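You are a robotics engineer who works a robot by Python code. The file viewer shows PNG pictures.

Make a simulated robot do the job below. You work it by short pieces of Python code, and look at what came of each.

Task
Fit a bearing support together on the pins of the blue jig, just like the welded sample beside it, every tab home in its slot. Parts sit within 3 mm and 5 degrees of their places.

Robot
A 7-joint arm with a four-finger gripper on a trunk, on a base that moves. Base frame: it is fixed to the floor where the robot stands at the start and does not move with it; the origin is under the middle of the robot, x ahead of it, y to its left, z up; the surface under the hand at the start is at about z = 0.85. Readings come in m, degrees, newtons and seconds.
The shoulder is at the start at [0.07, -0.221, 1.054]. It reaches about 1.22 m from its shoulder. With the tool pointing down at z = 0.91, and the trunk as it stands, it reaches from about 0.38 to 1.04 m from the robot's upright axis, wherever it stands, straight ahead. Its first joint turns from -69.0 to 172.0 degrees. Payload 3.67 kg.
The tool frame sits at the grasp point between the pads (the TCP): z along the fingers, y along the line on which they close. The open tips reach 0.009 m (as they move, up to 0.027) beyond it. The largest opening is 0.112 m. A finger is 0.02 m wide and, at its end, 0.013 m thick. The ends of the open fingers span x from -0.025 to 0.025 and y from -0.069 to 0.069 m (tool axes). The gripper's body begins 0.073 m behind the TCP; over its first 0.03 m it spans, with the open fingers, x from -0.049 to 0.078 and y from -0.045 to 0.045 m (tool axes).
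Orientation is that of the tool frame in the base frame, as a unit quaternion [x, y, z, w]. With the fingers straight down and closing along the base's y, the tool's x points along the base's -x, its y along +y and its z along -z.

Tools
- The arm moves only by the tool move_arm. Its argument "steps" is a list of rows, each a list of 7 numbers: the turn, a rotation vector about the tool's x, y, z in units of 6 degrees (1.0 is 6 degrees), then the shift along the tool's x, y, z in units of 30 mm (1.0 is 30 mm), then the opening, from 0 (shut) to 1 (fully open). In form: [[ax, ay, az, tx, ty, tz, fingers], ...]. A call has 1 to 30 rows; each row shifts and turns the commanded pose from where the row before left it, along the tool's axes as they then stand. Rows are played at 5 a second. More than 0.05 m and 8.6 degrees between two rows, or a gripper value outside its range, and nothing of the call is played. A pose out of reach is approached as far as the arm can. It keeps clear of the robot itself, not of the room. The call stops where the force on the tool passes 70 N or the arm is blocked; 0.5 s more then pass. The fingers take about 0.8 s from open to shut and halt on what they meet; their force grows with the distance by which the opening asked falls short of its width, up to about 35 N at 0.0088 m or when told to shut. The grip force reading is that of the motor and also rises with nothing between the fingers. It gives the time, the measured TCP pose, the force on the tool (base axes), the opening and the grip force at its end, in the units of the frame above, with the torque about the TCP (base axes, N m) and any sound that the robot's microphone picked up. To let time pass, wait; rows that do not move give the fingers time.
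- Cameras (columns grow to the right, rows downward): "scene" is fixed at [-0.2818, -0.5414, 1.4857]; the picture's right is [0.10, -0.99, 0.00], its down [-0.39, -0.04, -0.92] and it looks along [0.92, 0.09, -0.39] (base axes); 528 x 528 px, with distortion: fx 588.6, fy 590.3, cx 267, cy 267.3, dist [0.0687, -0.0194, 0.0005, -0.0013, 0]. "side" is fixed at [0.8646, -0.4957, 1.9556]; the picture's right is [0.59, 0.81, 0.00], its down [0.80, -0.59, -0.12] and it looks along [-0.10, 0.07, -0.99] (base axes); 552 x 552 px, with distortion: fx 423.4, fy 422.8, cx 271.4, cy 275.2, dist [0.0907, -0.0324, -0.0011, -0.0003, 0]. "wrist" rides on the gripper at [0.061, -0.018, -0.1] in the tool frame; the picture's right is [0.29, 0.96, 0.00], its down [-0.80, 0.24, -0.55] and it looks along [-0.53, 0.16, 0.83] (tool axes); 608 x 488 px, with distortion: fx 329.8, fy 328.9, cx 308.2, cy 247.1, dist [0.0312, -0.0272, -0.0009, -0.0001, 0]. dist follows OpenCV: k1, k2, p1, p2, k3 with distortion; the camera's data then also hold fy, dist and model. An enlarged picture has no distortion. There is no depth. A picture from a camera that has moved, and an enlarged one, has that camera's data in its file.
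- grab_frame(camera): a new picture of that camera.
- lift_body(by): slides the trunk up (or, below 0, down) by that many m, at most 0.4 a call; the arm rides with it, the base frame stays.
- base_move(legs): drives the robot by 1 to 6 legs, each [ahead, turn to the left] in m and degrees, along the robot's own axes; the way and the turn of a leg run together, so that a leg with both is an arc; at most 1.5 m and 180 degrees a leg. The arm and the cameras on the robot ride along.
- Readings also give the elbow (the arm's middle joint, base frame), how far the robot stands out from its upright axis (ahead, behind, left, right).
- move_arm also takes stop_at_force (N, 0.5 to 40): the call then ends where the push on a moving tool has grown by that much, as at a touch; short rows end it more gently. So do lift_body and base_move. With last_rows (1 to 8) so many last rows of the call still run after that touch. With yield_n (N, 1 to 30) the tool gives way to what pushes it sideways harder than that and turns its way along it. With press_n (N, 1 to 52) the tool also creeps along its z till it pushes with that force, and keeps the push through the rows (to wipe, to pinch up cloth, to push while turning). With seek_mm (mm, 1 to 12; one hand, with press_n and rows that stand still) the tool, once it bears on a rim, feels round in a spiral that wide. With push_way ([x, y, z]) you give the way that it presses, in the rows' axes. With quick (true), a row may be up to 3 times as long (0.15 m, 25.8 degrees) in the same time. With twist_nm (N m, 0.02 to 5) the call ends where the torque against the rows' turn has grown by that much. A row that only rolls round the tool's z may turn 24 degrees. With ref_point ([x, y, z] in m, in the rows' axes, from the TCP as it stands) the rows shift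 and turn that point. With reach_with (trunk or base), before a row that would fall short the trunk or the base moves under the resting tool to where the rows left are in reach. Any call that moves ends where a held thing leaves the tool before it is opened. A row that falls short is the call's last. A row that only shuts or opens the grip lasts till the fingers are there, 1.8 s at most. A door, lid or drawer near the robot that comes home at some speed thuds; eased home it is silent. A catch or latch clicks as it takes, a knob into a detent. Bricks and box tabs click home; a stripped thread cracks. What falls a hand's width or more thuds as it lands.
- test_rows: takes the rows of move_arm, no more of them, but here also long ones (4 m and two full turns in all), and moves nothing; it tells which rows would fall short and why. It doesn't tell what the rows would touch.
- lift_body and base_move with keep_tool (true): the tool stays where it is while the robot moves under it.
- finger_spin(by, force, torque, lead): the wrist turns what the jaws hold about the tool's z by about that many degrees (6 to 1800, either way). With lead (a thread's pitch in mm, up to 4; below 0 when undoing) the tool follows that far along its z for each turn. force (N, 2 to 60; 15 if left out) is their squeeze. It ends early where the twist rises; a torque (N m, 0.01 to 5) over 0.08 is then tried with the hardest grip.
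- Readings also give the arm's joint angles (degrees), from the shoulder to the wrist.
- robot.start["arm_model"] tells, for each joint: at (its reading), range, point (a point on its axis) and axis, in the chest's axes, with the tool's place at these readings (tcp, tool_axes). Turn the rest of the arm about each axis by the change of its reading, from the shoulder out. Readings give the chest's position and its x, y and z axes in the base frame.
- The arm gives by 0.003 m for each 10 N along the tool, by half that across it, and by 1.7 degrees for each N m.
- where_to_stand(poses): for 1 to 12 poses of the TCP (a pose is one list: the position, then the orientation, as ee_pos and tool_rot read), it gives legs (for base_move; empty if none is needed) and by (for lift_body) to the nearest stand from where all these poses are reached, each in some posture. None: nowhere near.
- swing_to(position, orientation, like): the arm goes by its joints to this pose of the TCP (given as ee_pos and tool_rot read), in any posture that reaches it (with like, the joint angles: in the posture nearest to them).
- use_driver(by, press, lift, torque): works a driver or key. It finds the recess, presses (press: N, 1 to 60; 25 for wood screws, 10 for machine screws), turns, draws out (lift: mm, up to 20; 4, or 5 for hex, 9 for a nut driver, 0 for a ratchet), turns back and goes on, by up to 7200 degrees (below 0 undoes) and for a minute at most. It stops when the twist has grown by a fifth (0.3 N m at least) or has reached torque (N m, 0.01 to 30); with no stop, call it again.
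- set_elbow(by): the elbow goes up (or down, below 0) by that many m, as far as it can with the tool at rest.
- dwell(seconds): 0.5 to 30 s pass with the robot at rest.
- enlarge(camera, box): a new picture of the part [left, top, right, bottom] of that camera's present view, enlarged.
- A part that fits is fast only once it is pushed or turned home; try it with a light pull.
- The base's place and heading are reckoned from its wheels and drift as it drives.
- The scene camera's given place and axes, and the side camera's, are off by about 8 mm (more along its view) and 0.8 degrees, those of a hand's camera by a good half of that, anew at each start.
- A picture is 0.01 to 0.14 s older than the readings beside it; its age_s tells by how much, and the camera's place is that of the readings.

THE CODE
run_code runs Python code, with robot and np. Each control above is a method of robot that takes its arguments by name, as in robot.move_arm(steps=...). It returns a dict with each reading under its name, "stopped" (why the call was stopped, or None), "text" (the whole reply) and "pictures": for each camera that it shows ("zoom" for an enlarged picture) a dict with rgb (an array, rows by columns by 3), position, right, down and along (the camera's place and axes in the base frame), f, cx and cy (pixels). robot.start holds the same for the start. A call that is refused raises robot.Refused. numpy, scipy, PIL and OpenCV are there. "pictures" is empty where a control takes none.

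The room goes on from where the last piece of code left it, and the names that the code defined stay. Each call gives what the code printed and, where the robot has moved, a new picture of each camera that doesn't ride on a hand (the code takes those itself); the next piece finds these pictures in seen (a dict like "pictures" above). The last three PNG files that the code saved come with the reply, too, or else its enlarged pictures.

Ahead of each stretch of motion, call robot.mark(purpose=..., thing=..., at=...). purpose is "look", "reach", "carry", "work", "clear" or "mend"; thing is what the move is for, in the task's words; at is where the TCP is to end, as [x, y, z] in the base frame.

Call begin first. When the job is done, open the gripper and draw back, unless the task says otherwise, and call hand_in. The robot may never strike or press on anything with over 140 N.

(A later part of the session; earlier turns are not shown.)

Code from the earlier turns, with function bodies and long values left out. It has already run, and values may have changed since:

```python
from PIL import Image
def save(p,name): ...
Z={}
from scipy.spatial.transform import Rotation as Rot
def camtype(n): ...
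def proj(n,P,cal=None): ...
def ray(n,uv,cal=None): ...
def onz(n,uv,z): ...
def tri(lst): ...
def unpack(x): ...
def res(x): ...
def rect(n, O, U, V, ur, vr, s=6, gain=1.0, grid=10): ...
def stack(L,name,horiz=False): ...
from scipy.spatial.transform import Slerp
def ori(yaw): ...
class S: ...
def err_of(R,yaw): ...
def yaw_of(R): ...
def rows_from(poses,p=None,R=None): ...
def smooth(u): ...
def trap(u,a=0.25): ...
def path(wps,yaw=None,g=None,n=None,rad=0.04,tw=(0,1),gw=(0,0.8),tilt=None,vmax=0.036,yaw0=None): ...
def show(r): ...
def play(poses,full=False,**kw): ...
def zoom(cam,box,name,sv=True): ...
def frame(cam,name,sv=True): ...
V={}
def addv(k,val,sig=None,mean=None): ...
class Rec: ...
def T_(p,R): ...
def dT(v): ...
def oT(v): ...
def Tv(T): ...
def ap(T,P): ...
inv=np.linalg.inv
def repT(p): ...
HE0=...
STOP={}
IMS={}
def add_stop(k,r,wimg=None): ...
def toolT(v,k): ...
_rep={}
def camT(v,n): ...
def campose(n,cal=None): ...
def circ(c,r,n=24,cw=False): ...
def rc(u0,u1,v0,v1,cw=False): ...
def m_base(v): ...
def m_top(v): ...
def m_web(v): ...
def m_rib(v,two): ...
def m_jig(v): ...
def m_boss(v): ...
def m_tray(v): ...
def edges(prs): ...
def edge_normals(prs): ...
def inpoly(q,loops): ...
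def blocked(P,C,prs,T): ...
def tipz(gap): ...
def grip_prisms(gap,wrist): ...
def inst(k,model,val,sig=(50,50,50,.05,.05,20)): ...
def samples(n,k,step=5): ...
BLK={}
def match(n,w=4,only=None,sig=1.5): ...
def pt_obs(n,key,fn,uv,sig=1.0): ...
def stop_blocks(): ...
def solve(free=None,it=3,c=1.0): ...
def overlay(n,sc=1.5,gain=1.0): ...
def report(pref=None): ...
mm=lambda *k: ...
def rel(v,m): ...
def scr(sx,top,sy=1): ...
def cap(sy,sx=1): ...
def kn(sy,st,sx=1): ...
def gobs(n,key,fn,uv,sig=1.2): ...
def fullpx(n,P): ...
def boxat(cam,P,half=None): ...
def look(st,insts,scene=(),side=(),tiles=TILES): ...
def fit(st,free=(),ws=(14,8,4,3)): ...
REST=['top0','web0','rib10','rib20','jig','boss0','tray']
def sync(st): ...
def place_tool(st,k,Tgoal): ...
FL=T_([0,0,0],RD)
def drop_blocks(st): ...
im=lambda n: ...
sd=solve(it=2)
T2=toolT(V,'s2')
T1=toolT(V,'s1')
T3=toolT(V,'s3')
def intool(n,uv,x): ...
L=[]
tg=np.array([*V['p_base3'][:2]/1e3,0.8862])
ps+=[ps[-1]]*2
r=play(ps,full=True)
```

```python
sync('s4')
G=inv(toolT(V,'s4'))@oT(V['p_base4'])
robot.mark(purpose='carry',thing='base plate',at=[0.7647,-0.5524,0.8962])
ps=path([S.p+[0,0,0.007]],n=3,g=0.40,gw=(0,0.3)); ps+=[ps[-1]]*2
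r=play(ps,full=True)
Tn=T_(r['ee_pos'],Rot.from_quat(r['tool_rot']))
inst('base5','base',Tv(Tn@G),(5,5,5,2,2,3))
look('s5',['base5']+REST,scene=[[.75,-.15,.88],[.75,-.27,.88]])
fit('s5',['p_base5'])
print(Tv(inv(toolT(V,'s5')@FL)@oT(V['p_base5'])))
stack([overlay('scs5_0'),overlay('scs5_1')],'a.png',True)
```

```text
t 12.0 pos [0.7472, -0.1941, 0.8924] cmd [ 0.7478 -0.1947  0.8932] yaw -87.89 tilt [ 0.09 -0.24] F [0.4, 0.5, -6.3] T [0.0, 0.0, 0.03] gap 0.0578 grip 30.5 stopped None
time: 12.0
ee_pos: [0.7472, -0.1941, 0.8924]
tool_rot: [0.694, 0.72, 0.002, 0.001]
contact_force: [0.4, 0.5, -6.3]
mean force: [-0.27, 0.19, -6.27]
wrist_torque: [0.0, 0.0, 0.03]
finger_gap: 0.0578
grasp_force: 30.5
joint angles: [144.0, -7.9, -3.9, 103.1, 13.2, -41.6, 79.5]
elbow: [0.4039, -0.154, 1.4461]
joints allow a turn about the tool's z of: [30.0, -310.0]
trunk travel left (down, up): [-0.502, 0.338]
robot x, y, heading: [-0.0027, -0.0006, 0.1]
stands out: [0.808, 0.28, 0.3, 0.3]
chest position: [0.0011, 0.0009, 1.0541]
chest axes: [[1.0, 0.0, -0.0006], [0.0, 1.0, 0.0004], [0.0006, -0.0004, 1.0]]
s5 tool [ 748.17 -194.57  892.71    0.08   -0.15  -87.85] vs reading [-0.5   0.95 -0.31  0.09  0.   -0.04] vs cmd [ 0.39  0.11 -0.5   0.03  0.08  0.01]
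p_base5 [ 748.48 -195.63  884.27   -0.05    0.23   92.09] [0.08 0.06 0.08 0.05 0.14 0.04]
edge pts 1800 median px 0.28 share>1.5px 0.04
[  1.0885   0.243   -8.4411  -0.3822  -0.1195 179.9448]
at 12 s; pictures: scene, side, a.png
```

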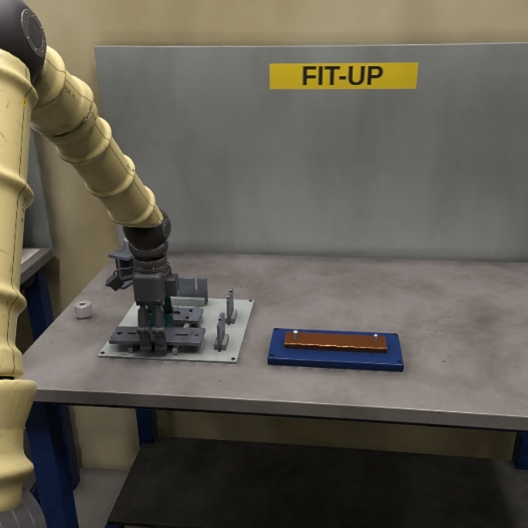

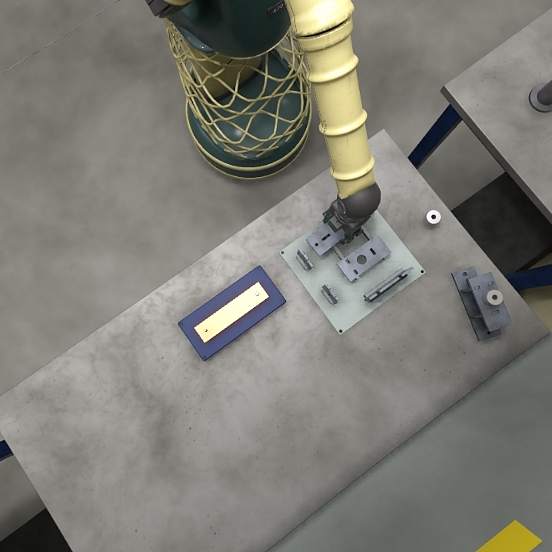

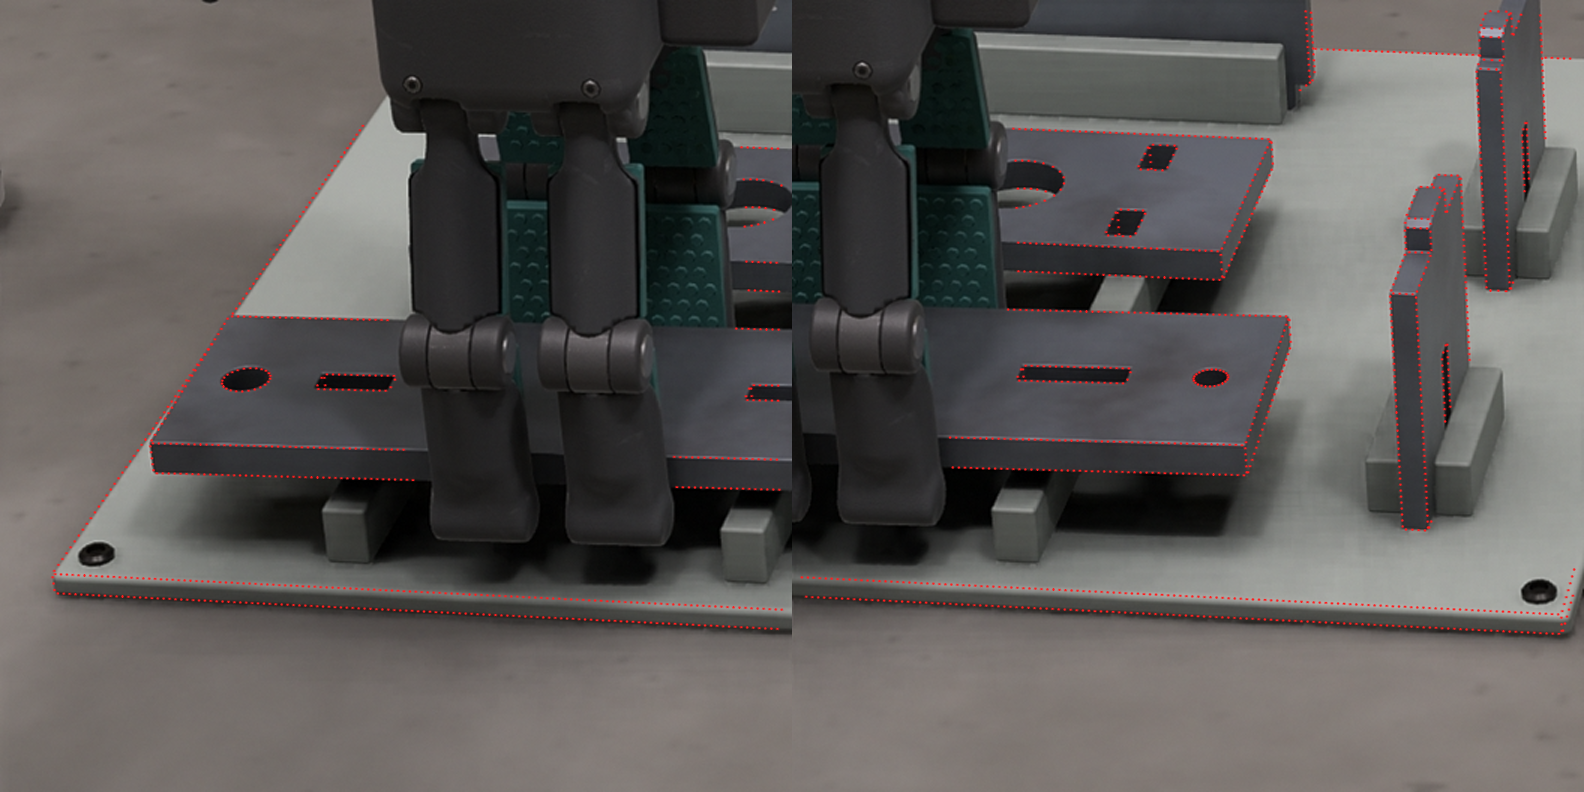

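```python
def play(poses,full=False,**kw):
    r=robot.move_arm(steps=rows_from(poses),**kw); S.last=r
    S.p,S.R,S.g=poses[-1]; show(r)
    if r['stopped']: S.p=np.array(r['ee_pos']); S.R=Rot.from_quat(r['tool_rot'])
    skip=('time','ee_pos','tool_rot','contact_force','wrist_torque','finger_gap','grasp_force','elbow','stands','chest','robot x')
    print('\n'.join(l for l in r['text'].split('\n') if not l.startswith(skip)))
    return r
def nowT(): return T_(S.last['ee_pos'],Rot.from_quat(S.last['tool_rot']))
sync('s5'); G=inv(toolT(V,'s5'))@oT(V['p_base5'])
Tg=place_tool('s5','base5',oT(V['p_jig'])@T_([0,0,.008],np.eye(3))); g=Tv(Tg@FL); print(g)
e=g[:3]/1e3
robot.mark(purpose='carry',thing='base plate',at=e.round(4).tolist())
ps=path([[S.p[0],S.p[1],0.975],[e[0],e[1],0.975],e+[0,0,0.016+0.005]],yaw=g[5],tilt=(0.1,-0.15),rad=0.035,n=28)
r=play(ps)
if not r['stopped']:
    inst('base6','base',Tv(nowT()@G),(5,5,5,2,2,3))
    look('s6',['base6']+REST,scene=[[.765,-.49,.9],[.765,-.62,.9]],side=[[.765,-.56,.9]])
    fit('s6',['p_base6']); print(V['p_jig']); print(Tv(inv(toolT(V,'s6')@FL)@oT(V['p_base6'])))
    save(Z['ws6'],'w.png'); stack([overlay('scs6_0'),overlay('scs6_1')],'a.png',True)
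```

```text
[ 764.4449 -552.1877  896.1762    0.1278   -0.4004  -90.0184]
t 18.7 pos [0.7655, -0.5516, 0.9187] cmd [ 0.7644 -0.5522  0.9172] yaw -89.76 tilt [-0.24  0.08] F [-0.8, -0.1, -7.1] T [0.02, -0.01, 0.0] gap 0.0578 grip 30.7 stopped None
joint angles: [140.8, 15.9, -20.1, 87.4, 1.1, -50.7, 63.7]
joints allow a turn about the tool's z of: [150.0, -280.0]
trunk travel left (down, up): [-0.502, 0.338]
s6 tool [ 766.21 -552.42  918.56   -0.2     0.06  -89.81] vs reading [-0.83  0.71  0.14 -0.02  0.05  0.05] vs cmd [ 1.77 -0.24  1.38 -0.3   0.21  0.21]
p_base6 [ 766.44 -553.73  910.03   -0.23    0.53   90.22] [0.1  0.07 0.08 0.05 0.14 0.06]
edge pts 1441 median px 0.50 share>1.5px 0.03
[ 764.7491 -553.2563  879.7347    0.0084   -0.0182   89.9264]
[   1.2774    0.2353   -8.5387   -0.4682   -0.033  -179.9732]
at 19 s; pictures: scene, side, w.png, a.png
```

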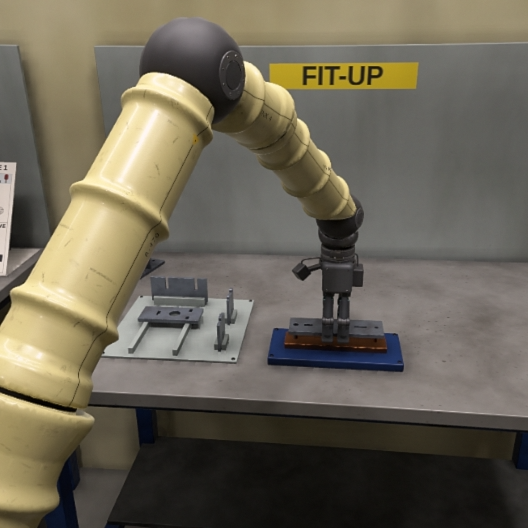

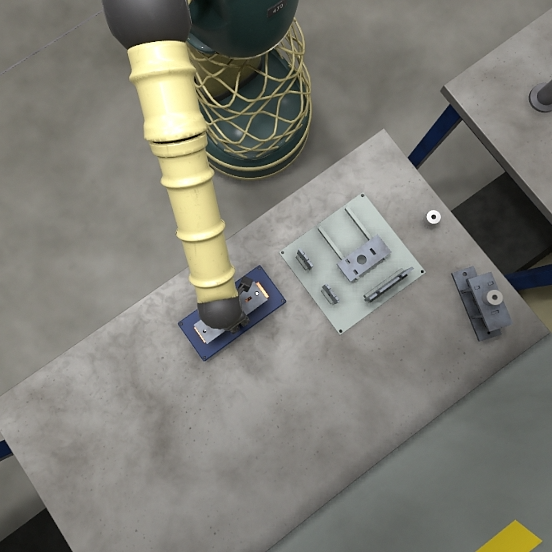

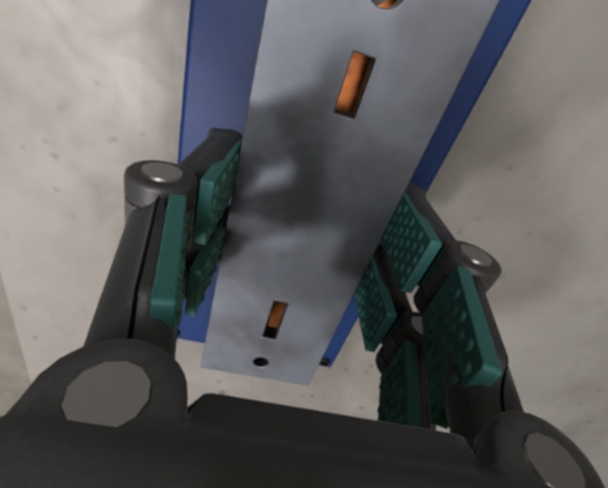

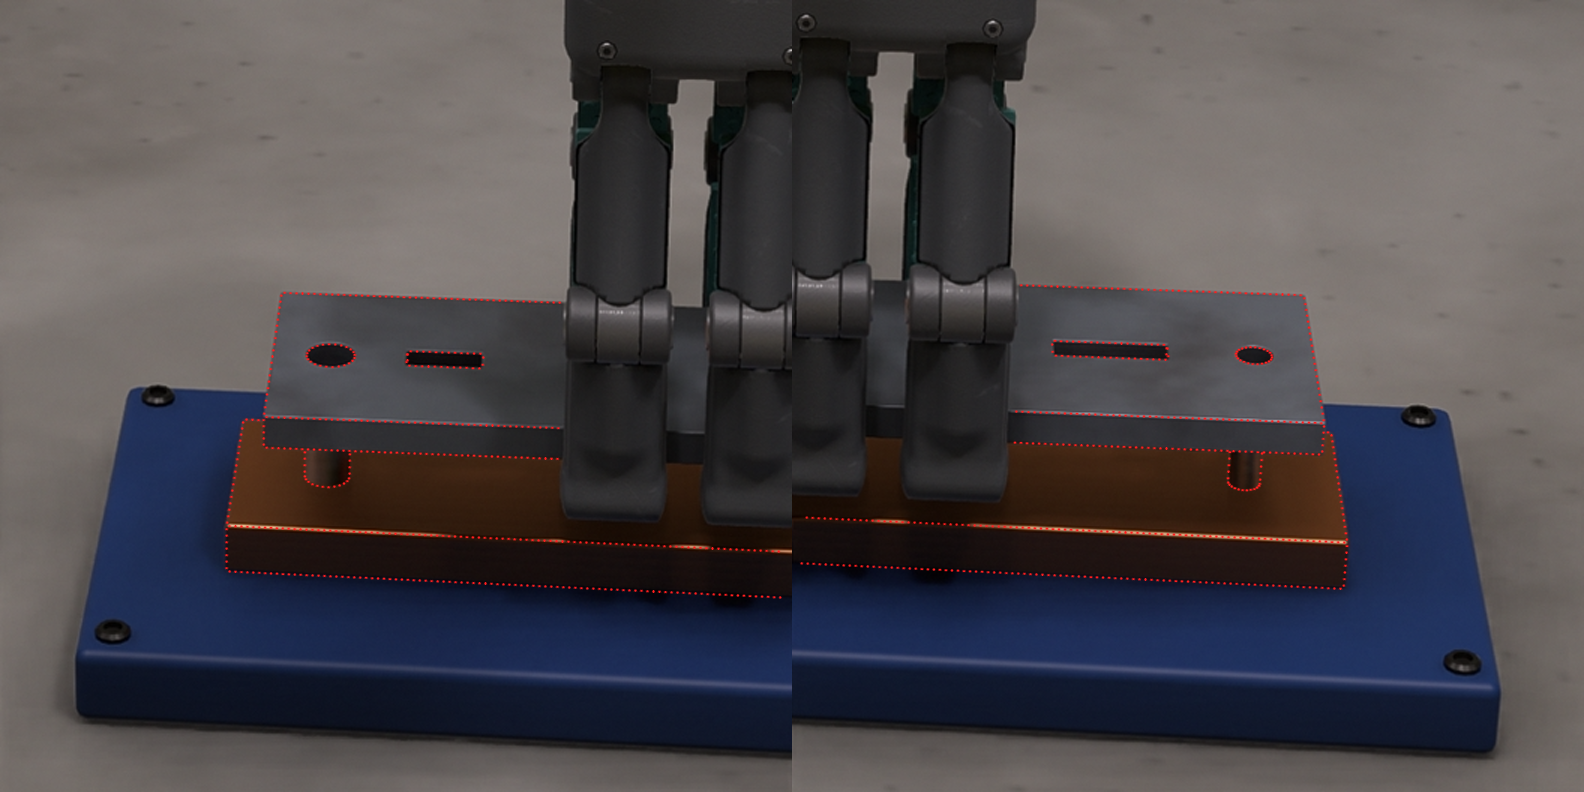

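```python
overlay('sds6_0',2).save('b.png'); zoom('scene',[0,150,130,280],'sc_sheet'); report(STOP['s6']['ims'])
```

```text
('ws6_1', 'base6') 187 0.86; ('ws6_1', 'jig') 3 1.47; ('ws6_2', 'base6') 85 0.29; ('ws6_4', 'base6') 27 0.26; ('ws6_5', 'base6') 31 0.23; ('ws6_7', 'base6') 237 0.27; ('ws6_7', 'jig') 6 0.12; ('scs6_0', 'base6') 185 0.33; ('scs6_0', 'jig') 189 0.75; ('scs6_1', 'base6') 195 0.42; ('scs6_1', 'jig') 181 0.75; ('sds6_0', 'base6') 67 0.80; ('sds6_0', 'jig') 48 0.75;
at 19 s; pictures: b.png, sc_sheet.png
```

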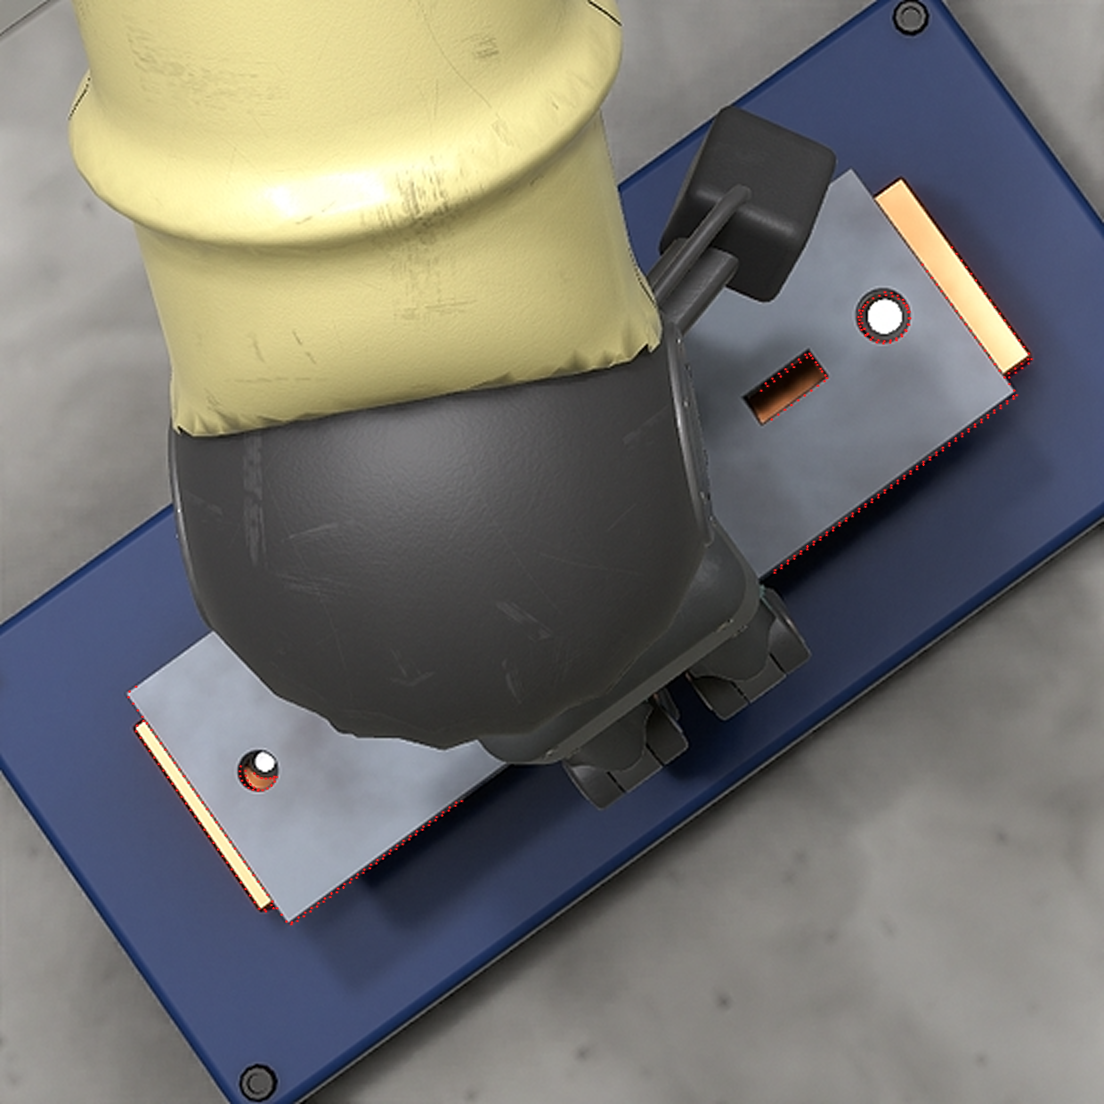

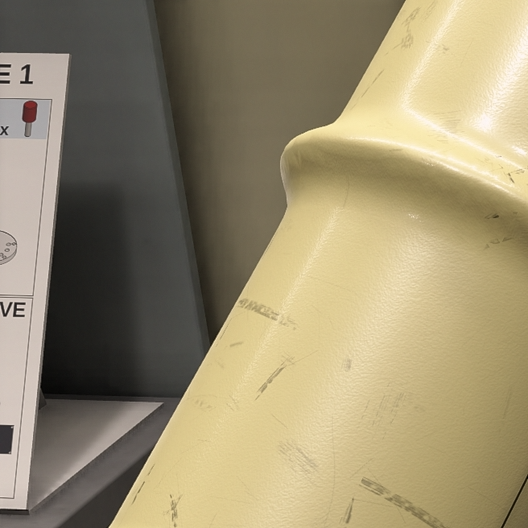

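```python
def camT(v,n):
    c=camtype(n)
    if c=='wrist': return toolT(v,IMS[n])@HE0@dT(v['nom'])@dT(v['he'])
    if c not in _rep: _rep[c]=repT(Z[n])
    T=_rep[c]@dT(v[c]); k='j_'+n
    return T@dT(np.r_[0,0,0,v[k],0]) if k in V else T
js=[]
for n in STOP['s6']['ims']:
    if n[0]=='s': addv('j_'+n,[0,0],0.02); js.append('j_'+n); print(n,Z[n]['f'],Z[n]['cx'],Z[n]['cy'],Z[n]['position'],Z[n]['along'])
fit('s6',['p_base6']+js,ws=(4,3)); report(STOP['s6']['ims'])
print(Tv(inv(oT(V['p_jig']))@oT(V['p_base6'])))
sd=solve(it=2)
for k in ['he','scene','p_base6','p_jig','d_base','tool_s6']: print(k,V[k].round(2),sd[k].round(2))
print(Tv(inv(oT(V['p_jig']))@oT(V['p_base6'])))
stack([overlay('ws6_1'),overlay('ws6_7')],'a.png',True)
```

```text
scs6_0 3533.7 47.8 -104.7 [-0.2818 -0.5414  1.4857] [ 0.9153  0.0917 -0.3922]
scs6_1 3546.7 -348.9 -123.7 [-0.2818 -0.5414  1.4857] [ 0.9153  0.0917 -0.3922]
sds6_0 2543.8 529.7 49.2 [ 0.8646 -0.4957  1.9556] [-0.1003  0.0736 -0.9922]
s6 tool [ 766.19 -552.37  918.45   -0.23    0.07  -89.79] vs reading [-0.77  0.69  0.25 -0.01  0.01  0.03] vs cmd [ 1.75 -0.18  1.28 -0.33  0.22  0.23]
p_base6 [ 766.43 -553.69  909.88   -0.3     0.5    90.24] [0.1  0.08 0.12 0.07 0.14 0.06]
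j_scs6_0 [-0.01  0.  ] [0. 0.]
j_scs6_1 [-0.   -0.01] [0.01 0.  ]
j_sds6_0 [-0.   -0.01] [0.01 0.01]
edge pts 1449 median px 0.44 share>1.5px 0.04
('ws6_1', 'base6') 189 0.84; ('ws6_1', 'jig') 6 1.02; ('ws6_2', 'base6') 85 0.30; ('ws6_4', 'base6') 27 0.26; ('ws6_5', 'base6') 31 0.21; ('ws6_7', 'base6') 238 0.24; ('ws6_7', 'jig') 6 0.25; ('scs6_0', 'base6') 185 0.25; ('scs6_0', 'jig') 189 0.83; ('scs6_1', 'base6') 195 0.28; ('scs6_1', 'jig') 181 0.51; ('sds6_0', 'base6') 68 0.65; ('sds6_0', 'jig') 49 0.42; 
[-0.423  -1.6924 30.1463  0.517   0.3043  0.3086]
he [ 2.17 -2.06 -0.64 -0.07 -0.26  0.12] [0.26 0.32 0.39 0.06 0.06 0.07]
scene [-6.62 -1.28 15.57 -0.29 -0.6   0.46] [1.11 0.75 1.05 0.03 0.06 0.03]
p_base6 [ 765.9  -553.22  909.71   -0.23    0.45   90.21] [0.38 0.35 0.37 0.08 0.15 0.09]
p_jig [ 764.21 -552.75  879.59    0.02   -0.02   89.88] [0.4  0.36 0.35 0.04 0.05 0.07]
d_base [183.91  57.88   7.63  79.07   5.39   3.88   6.73  45.47  62.33 -60.46 -35.57] [0.17 0.07 0.05 0.08 0.03 0.03 0.03 0.06 0.08 0.08 0.06]
tool_s6 [-0.26  0.2   0.3   0.    0.02  0.04] [0.31 0.35 0.25 0.08 0.07 0.07]
[-0.4537 -1.7005 30.117   0.4681  0.2517  0.3279]
at 19 s; pictures: a.png
```

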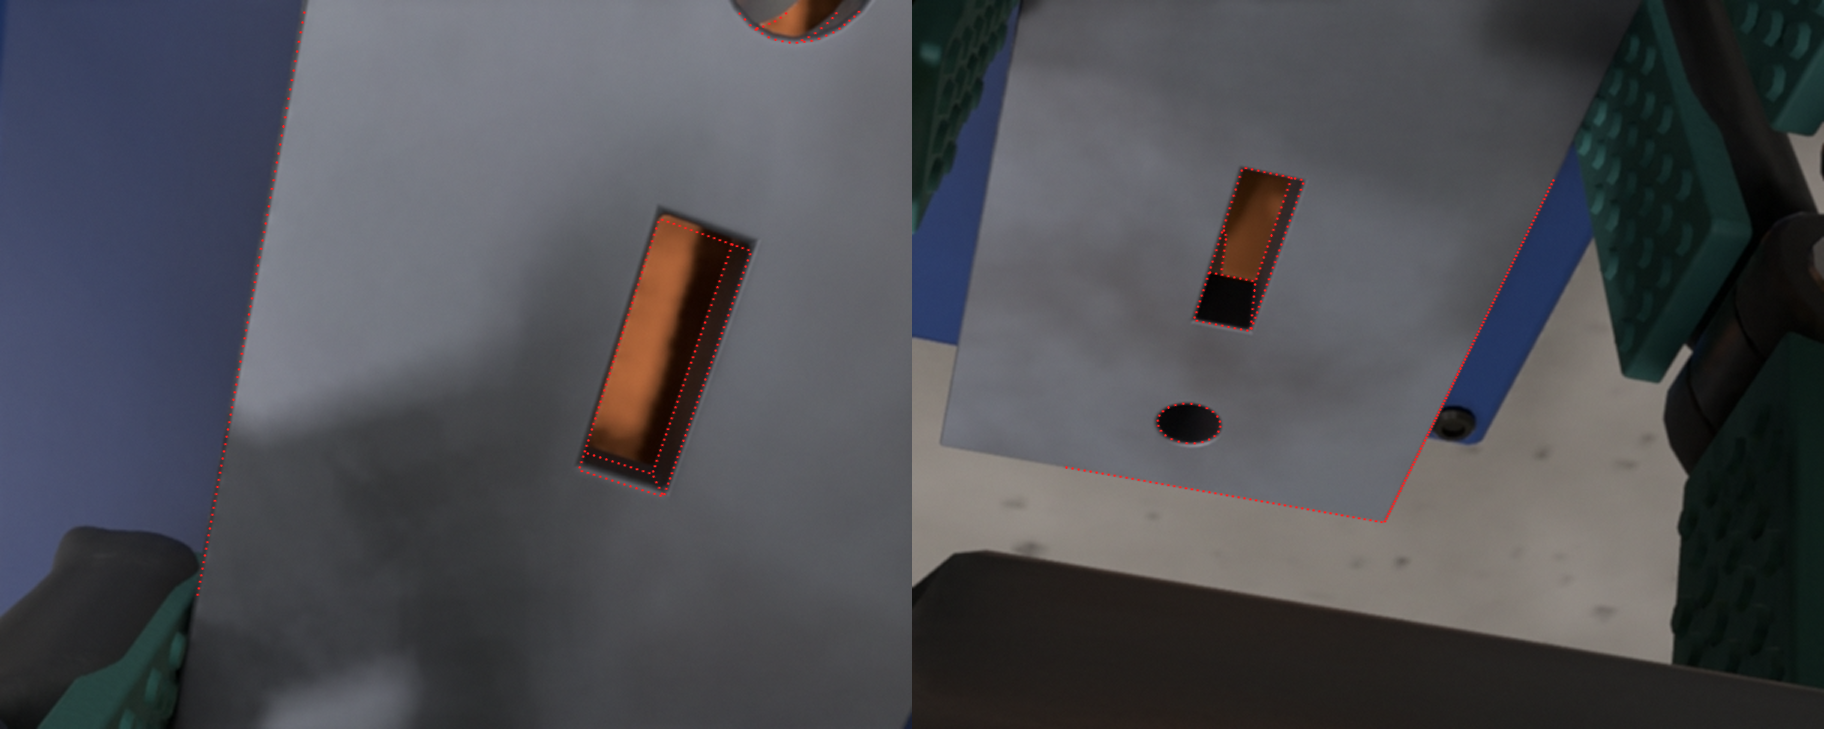

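```python
def insert_path(st,k,Tgoal,drop,over=0.0015,step=0.005,nc=2,g=None):
    sync(st); Tg=place_tool(st,k,Tgoal); e=Tg[:3,3]; Rg=Rot.from_matrix(Tg[:3,:3]); sl=Slerp([0,1],Rot.concatenate([S.R,Rg])); ps=[]
    a=np.array([e[0],e[1],S.p[2]-drop])
    for i in range(1,nc+1): u=i/nc; w=1-(1-u)**2; ps.append((np.r_[(S.p+(a-S.p)*w)[:2],S.p[2]-drop*u],sl(w),S.g))
    n=int(np.ceil((a[2]-e[2]+over)/step))
    for i in range(1,n+1): ps.append((a+(e-[0,0,over]-a)*i/n,Rg,S.g))
    print('goal',Tv(Tg@FL).round(2)); return ps,e
G=inv(toolT(V,'s6'))@oT(V['p_base6'])
ps,e=insert_path('s6','base6',oT(V['p_jig'])@T_([0,0,.008],np.eye(3)),0.003)
robot.mark(purpose='carry',thing='base plate',at=e.round(4).tolist())
r=play(ps,stop_at_force=10)
inst('base7','base',Tv(nowT()@G),(5,5,5,2,2,3))
look('s7',['base7']+REST,scene=[[.765,-.49,.9],[.765,-.62,.9]],side=[[.765,-.56,.9]])
fit('s7',['p_base7']); print(Tv(inv(oT(V['p_jig']))@oT(V['p_base7'])))
stack([overlay('scs7_0'),overlay('scs7_1')],'a.png',True)
```

```text
goal [ 763.95 -551.43  896.29    0.02   -0.38  -90.12]
t 20.3 pos [0.7644, -0.5512, 0.8954] cmd [ 0.7639 -0.5514  0.8948] yaw -90.32 tilt [-0.   -0.32] F [-1.3, 1.2, -0.5] T [0.4, 0.05, 0.13] gap 0.0578 grip 30.7 stopped None
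joint angles: [139.6, 16.4, -19.9, 88.2, 1.6, -48.3, 63.7]
joints allow a turn about the tool's z of: [150.0, -280.0]
trunk travel left (down, up): [-0.502, 0.338]
s7 tool [ 764.31 -551.77  896.25   -0.01   -0.31  -90.24] vs reading [-0.57 -0.08 -0.85  0.02 -0.01 -0.09] vs cmd [ 0.36 -0.34  1.46 -0.03  0.08 -0.11]
p_base7 [ 764.52 -552.75  887.71   -0.1     0.02   89.72] [0.07 0.05 0.07 0.06 0.15 0.05]
edge pts 1260 median px 0.43 share>1.5px 0.04
[ 0.0074 -0.3132  8.1142  0.0356  0.1217 -0.1576]
at 20 s; pictures: scene, side, a.png
```

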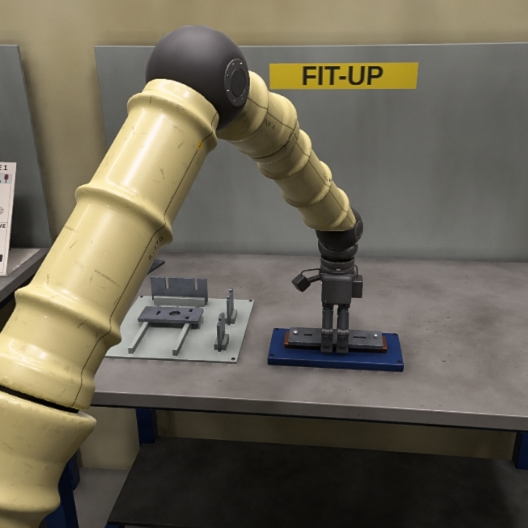

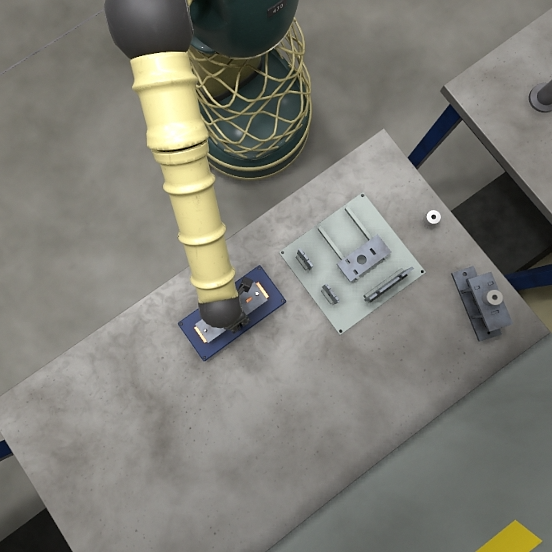

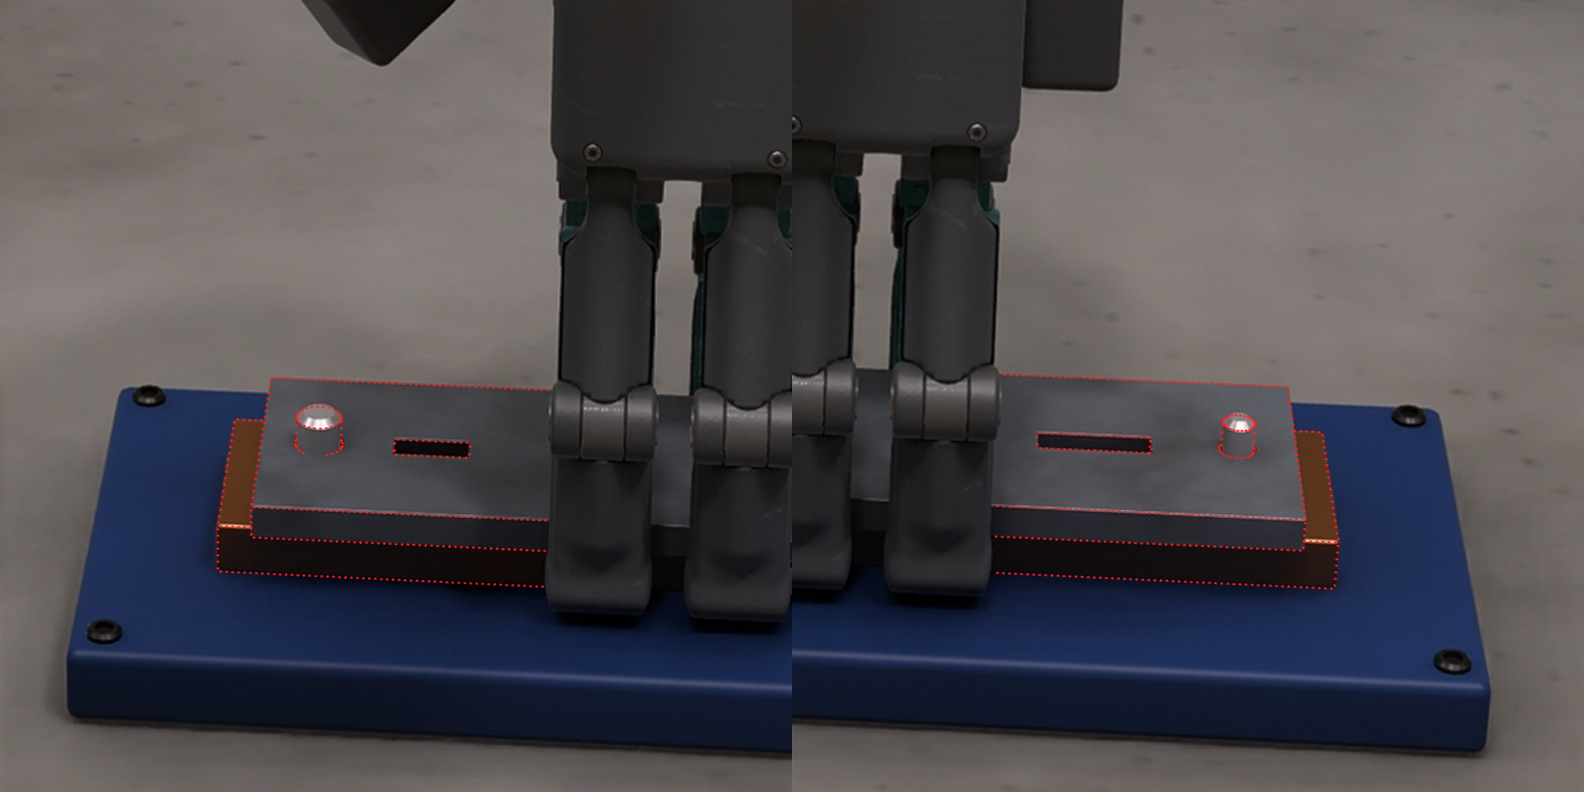

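```python
def clear(thing,g,up,n=3):
    e=S.p+[0,0,up]; robot.mark(purpose='clear',thing=thing,at=e.round(4).tolist())
    first=(S.p.copy(),S.R,g); S.g=g
    return play([first]+path([e],n=n))
sync('s7')
r=clear('base plate',0.66,0.04)
assert not r['stopped']
tg=np.array([*V['p_web0'][:2]/1e3,0.912]); print(V['p_web0'])
robot.mark(purpose='reach',thing='web plate',at=tg.round(4).tolist())
ps=path([S.p+[0.02,0.04,0.045],[tg[0],tg[1],0.99],tg+[0,0,0.035]],yaw=V['p_web0'][5],tilt=(0,0),g=0.27,gw=(0.2,0.7),rad=0.04,vmax=0.04)
r=play(ps)
inst('baseJ','base',V['p_base7'],(2,2,.3,.1,.1,1))
REST=['top0','web0','rib10','rib20','jig','boss0','tray','baseJ']
look('s8',REST,scene=[[.765,-.49,.9],[.765,-.62,.9],[.94,-.19,.92]],side=[[.765,-.51,.89],[.765,-.60,.89]])
fit('s8',['p_baseJ']); print(Tv(inv(oT(V['p_jig']))@oT(V['p_baseJ'])))
save(Z['ws8'],'w.png'); stack([overlay('scs8_2'),overlay('sds8_0')],'a.png',True)
```

```text
t 22.4 pos [0.7615, -0.5528, 0.9359] cmd [ 0.7643 -0.5518  0.9362] yaw -90.16 tilt [-0.   -0.32] F [-0.6, -0.6, -0.4] T [0.04, 0.01, 0.0] gap 0.0742 grip 0.0 stopped None
joint angles: [142.2, 15.5, -20.8, 87.7, 1.6, -51.5, 63.6]
joints allow a turn about the tool's z of: [150.0, -280.0]
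trunk travel left (down, up): [-0.501, 0.339]
[ 940.5769 -192.78    863.2851   -0.0028   -0.4447  -90.1223]
t 26.4 pos [0.938, -0.1926, 0.9482] cmd [ 0.9406 -0.1928  0.947 ] yaw -90.00 tilt [ 0.16 -0.16] F [0.5, 0.3, -0.3] T [0.0, -0.02, 0.0] gap 0.03 grip 0.1 stopped None
joint angles: [129.4, -7.1, -7.9, 67.0, 12.1, -63.2, 85.0]
joints allow a turn about the tool's z of: [100.0, -290.0]
trunk travel left (down, up): [-0.501, 0.339]
s8 tool [ 937.57 -192.57  948.5     0.15   -0.28  -89.95] vs reading [ 0.03 -0.43 -0.3  -0.12 -0.01 -0.05] vs cmd [-3.01  0.21  1.5   0.15 -0.28  0.17]
p_baseJ [ 764.41 -552.71  887.81   -0.04   -0.01   89.9 ] [0.09 0.06 0.08 0.07 0.09 0.08]
edge pts 3348 median px 0.49 share>1.5px 0.03
[ 0.0505 -0.2058  8.2198  0.0137  0.061   0.0198]
at 26 s; pictures: scene, side, w.png, a.png
```

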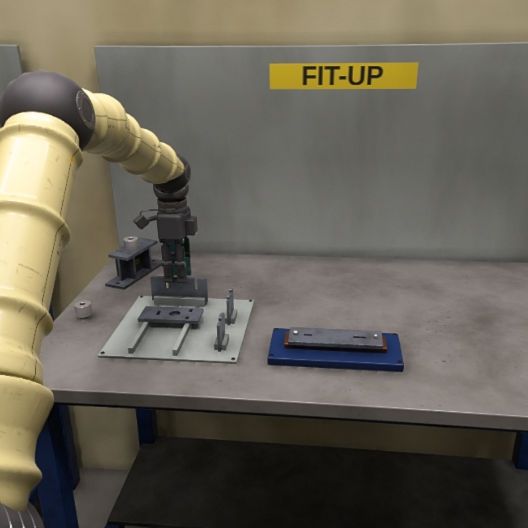

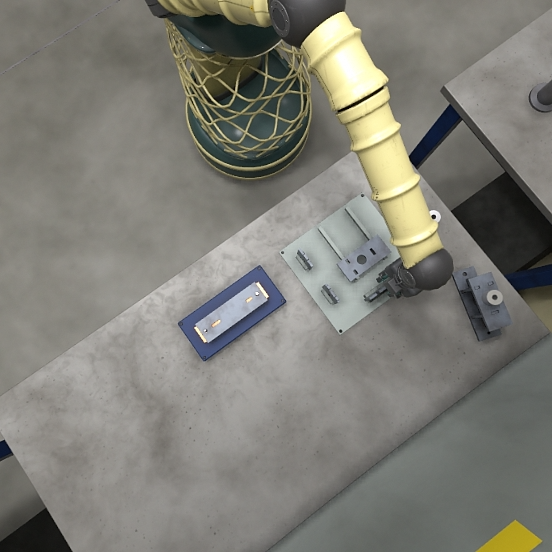

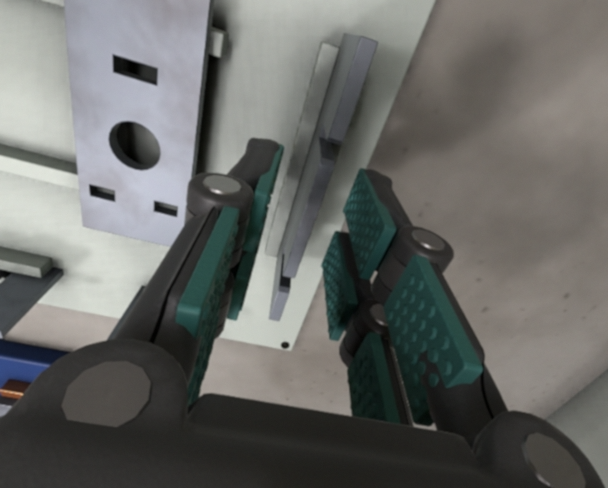

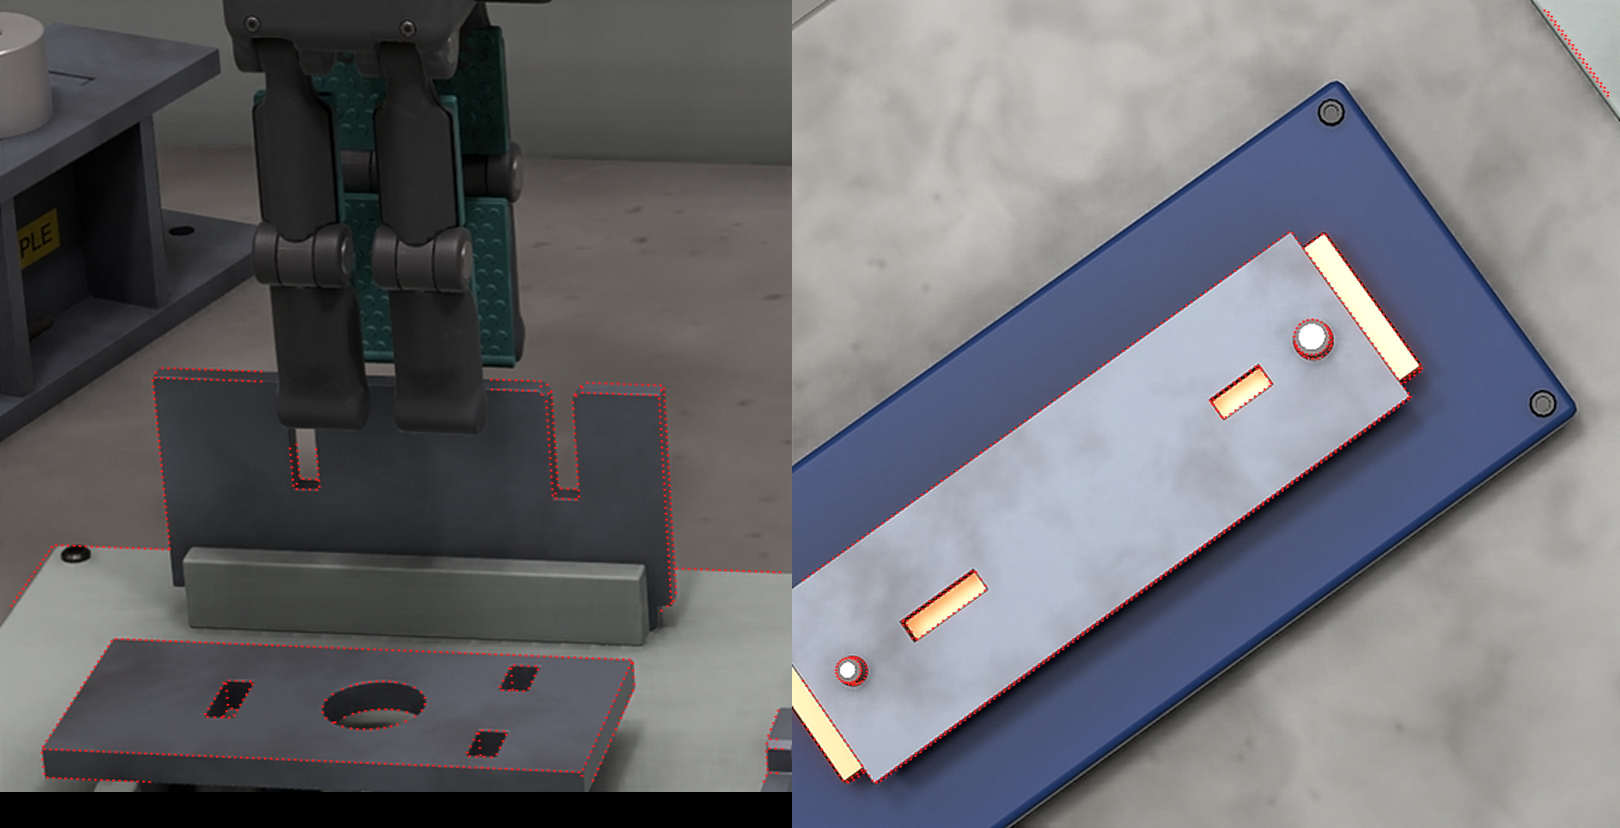

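```python
fit('s8',['p_baseJ','p_web0'],ws=(4,3))
sync('s8')
Tw=oT(V['p_web0']); tg=ap(Tw,[0,0,0.0485]); print(tg)
robot.mark(purpose='reach',thing='web plate',at=tg.round(4).tolist())
ps=path([tg+[0,0,0.018],tg],n=5,rad=0.01,yaw=V['p_web0'][5],tilt=(0,0),g=0.18)
ps+=[(ps[-1][0],ps[-1][1],0.0)]; ps+=[ps[-1]]*2
r=play(ps)
REST=['top0','rib10','rib20','jig','boss0','tray','baseJ']
inst('web9','web',V['p_web0'],(5,5,5,2,2,3))
look('s9',REST+['web9'],scene=[[.94,-.19,.91]])
fit('s9',['p_web9']); print(Tv(inv(toolT(V,'s9')@FL)@oT(V['p_web9'])))
stack([overlay('scs9_0'),overlay('ws9')],'a.png',True)
```

```text
s8 tool [ 937.59 -192.59  948.49    0.16   -0.26  -89.95] vs reading [ 0.01 -0.41 -0.29 -0.1  -0.01 -0.05] vs cmd [-2.98  0.19  1.49  0.16 -0.26  0.17]
p_baseJ [ 764.41 -552.71  887.81   -0.04   -0.01   89.9 ] [0.09 0.06 0.08 0.07 0.09 0.08]
p_web0 [ 940.36 -192.8   863.24   -0.01   -0.2   -90.12] [0.08 0.03 0.04 0.04 0.09 0.03]
edge pts 3348 median px 0.49 share>1.5px 0.03
[ 0.9402 -0.1928  0.9117]
t 28.6 pos [0.9404, -0.1917, 0.9115] cmd [ 0.9402 -0.1928  0.9117] yaw -90.08 tilt [0.32 0.16] F [-2.8, -1.1, -0.2] T [-0.03, 0.13, -0.06] gap 0.006 grip 34.5 stopped None
mean force: [-3.58, -0.17, 0.46]
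joint angles: [126.9, -7.1, -7.9, 66.8, 12.3, -61.1, 85.0]
joints allow a turn about the tool's z of: [100.0, -290.0]
trunk travel left (down, up): [-0.501, 0.339]
s9 tool [ 940.99 -192.75  910.81    0.23    0.09  -90.06] vs reading [-1.06  0.59  0.68 -0.07 -0.1  -0.02] vs cmd [ 0.79  0.03 -0.93  0.23  0.09  0.06]
p_web9 [ 940.4  -192.82  863.25   -0.04    1.42  -90.11] [0.09 0.08 0.09 0.07 0.09 0.05]
edge pts 1935 median px 0.46 share>1.5px 0.06
[  0.2512  -0.5146 -47.5597  -1.3293  -0.2622  -0.0519]
at 29 s; pictures: scene, side, a.png
```

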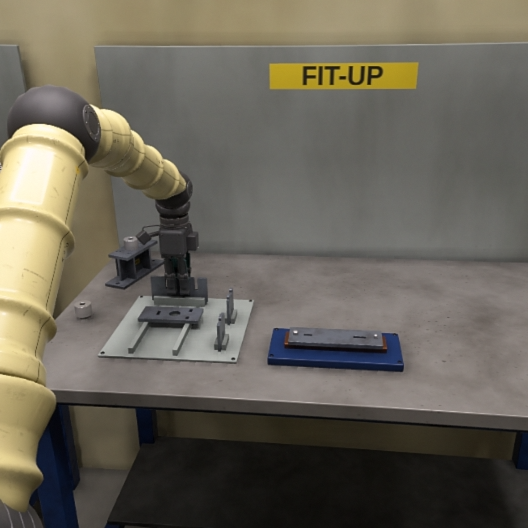

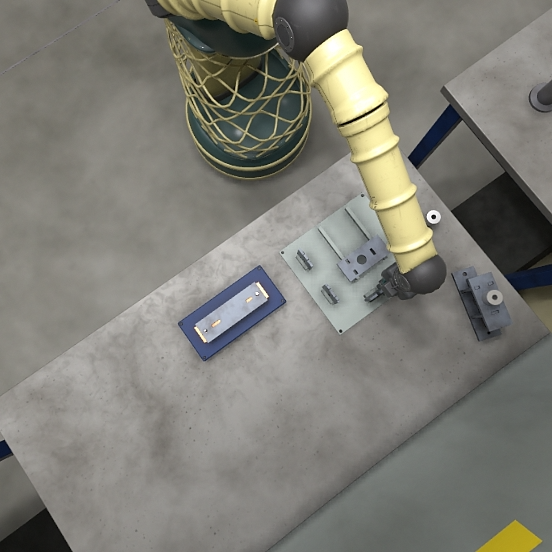

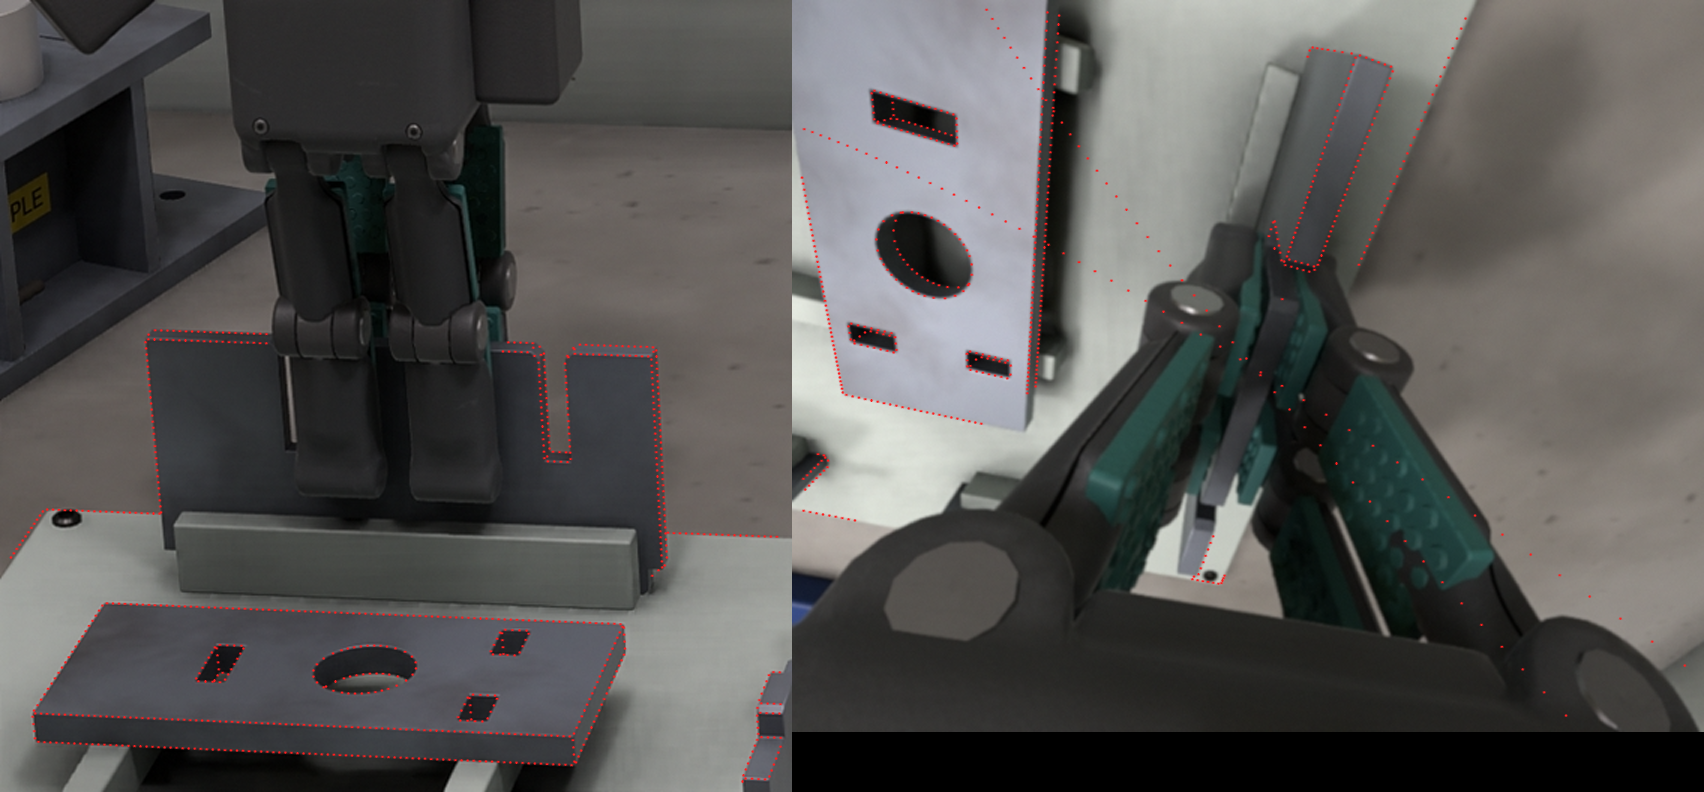

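```python
sync('s9'); G=inv(toolT(V,'s9'))@oT(V['p_web9'])
Tgoal=oT(V['p_baseJ']); e=place_tool('s9','web9',Tgoal)[:3,3]
robot.mark(purpose='carry',thing='web plate',at=e.round(4).tolist())
ps=path([S.p+[-0.0005,0,0.003],S.p+[-0.0005,0,0.036]],n=6,rad=0.001)
r=play(ps)
assert not r['stopped']
inst('web10','web',Tv(nowT()@G),(5,5,5,2,2,3))
look('s10',REST+['web10'],scene=[[.94,-.19,.92]])
fit('s10',['p_web10','d_tab']); print(Tv(inv(toolT(V,'s10')@FL)@oT(V['p_web10'])))
stack([overlay('scs10_0'),overlay('ws10_1')],'a.png',True)
```

```text
t 30.2 pos [0.9428, -0.1939, 0.9461] cmd [ 0.9405 -0.1928  0.9468] yaw -90.00 tilt [ 0.24 -0.08] F [-0.5, -0.1, -3.7] T [0.02, -0.03, 0.01] gap 0.006 grip 34.4 stopped None
joint angles: [128.7, -7.0, -8.1, 65.9, 12.2, -63.6, 84.9]
joints allow a turn about the tool's z of: [100.0, -290.0]
trunk travel left (down, up): [-0.501, 0.339]
s10 tool [ 942.33 -193.74  945.23    0.24   -0.09  -89.96] vs reading [ 0.15 -0.47  0.87 -0.01 -0.   -0.04] vs cmd [ 1.84 -0.99 -1.58  0.01 -0.18  0.1 ]
p_web10 [ 942.05 -193.73  897.72    0.02    0.91  -89.94] [0.07 0.08 0.09 0.07 0.07 0.05]
d_tab [ 46.25  61.9  -60.03 -36.16   7.36   1.45] [0.37 0.18 0.15 0.26 0.19 0.42]
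edge pts 1979 median px 0.47 share>1.5px 0.03
[  0.189   -0.3566 -47.512   -1.0066  -0.2141   0.0141]
at 30 s; pictures: scene, side, a.png
```

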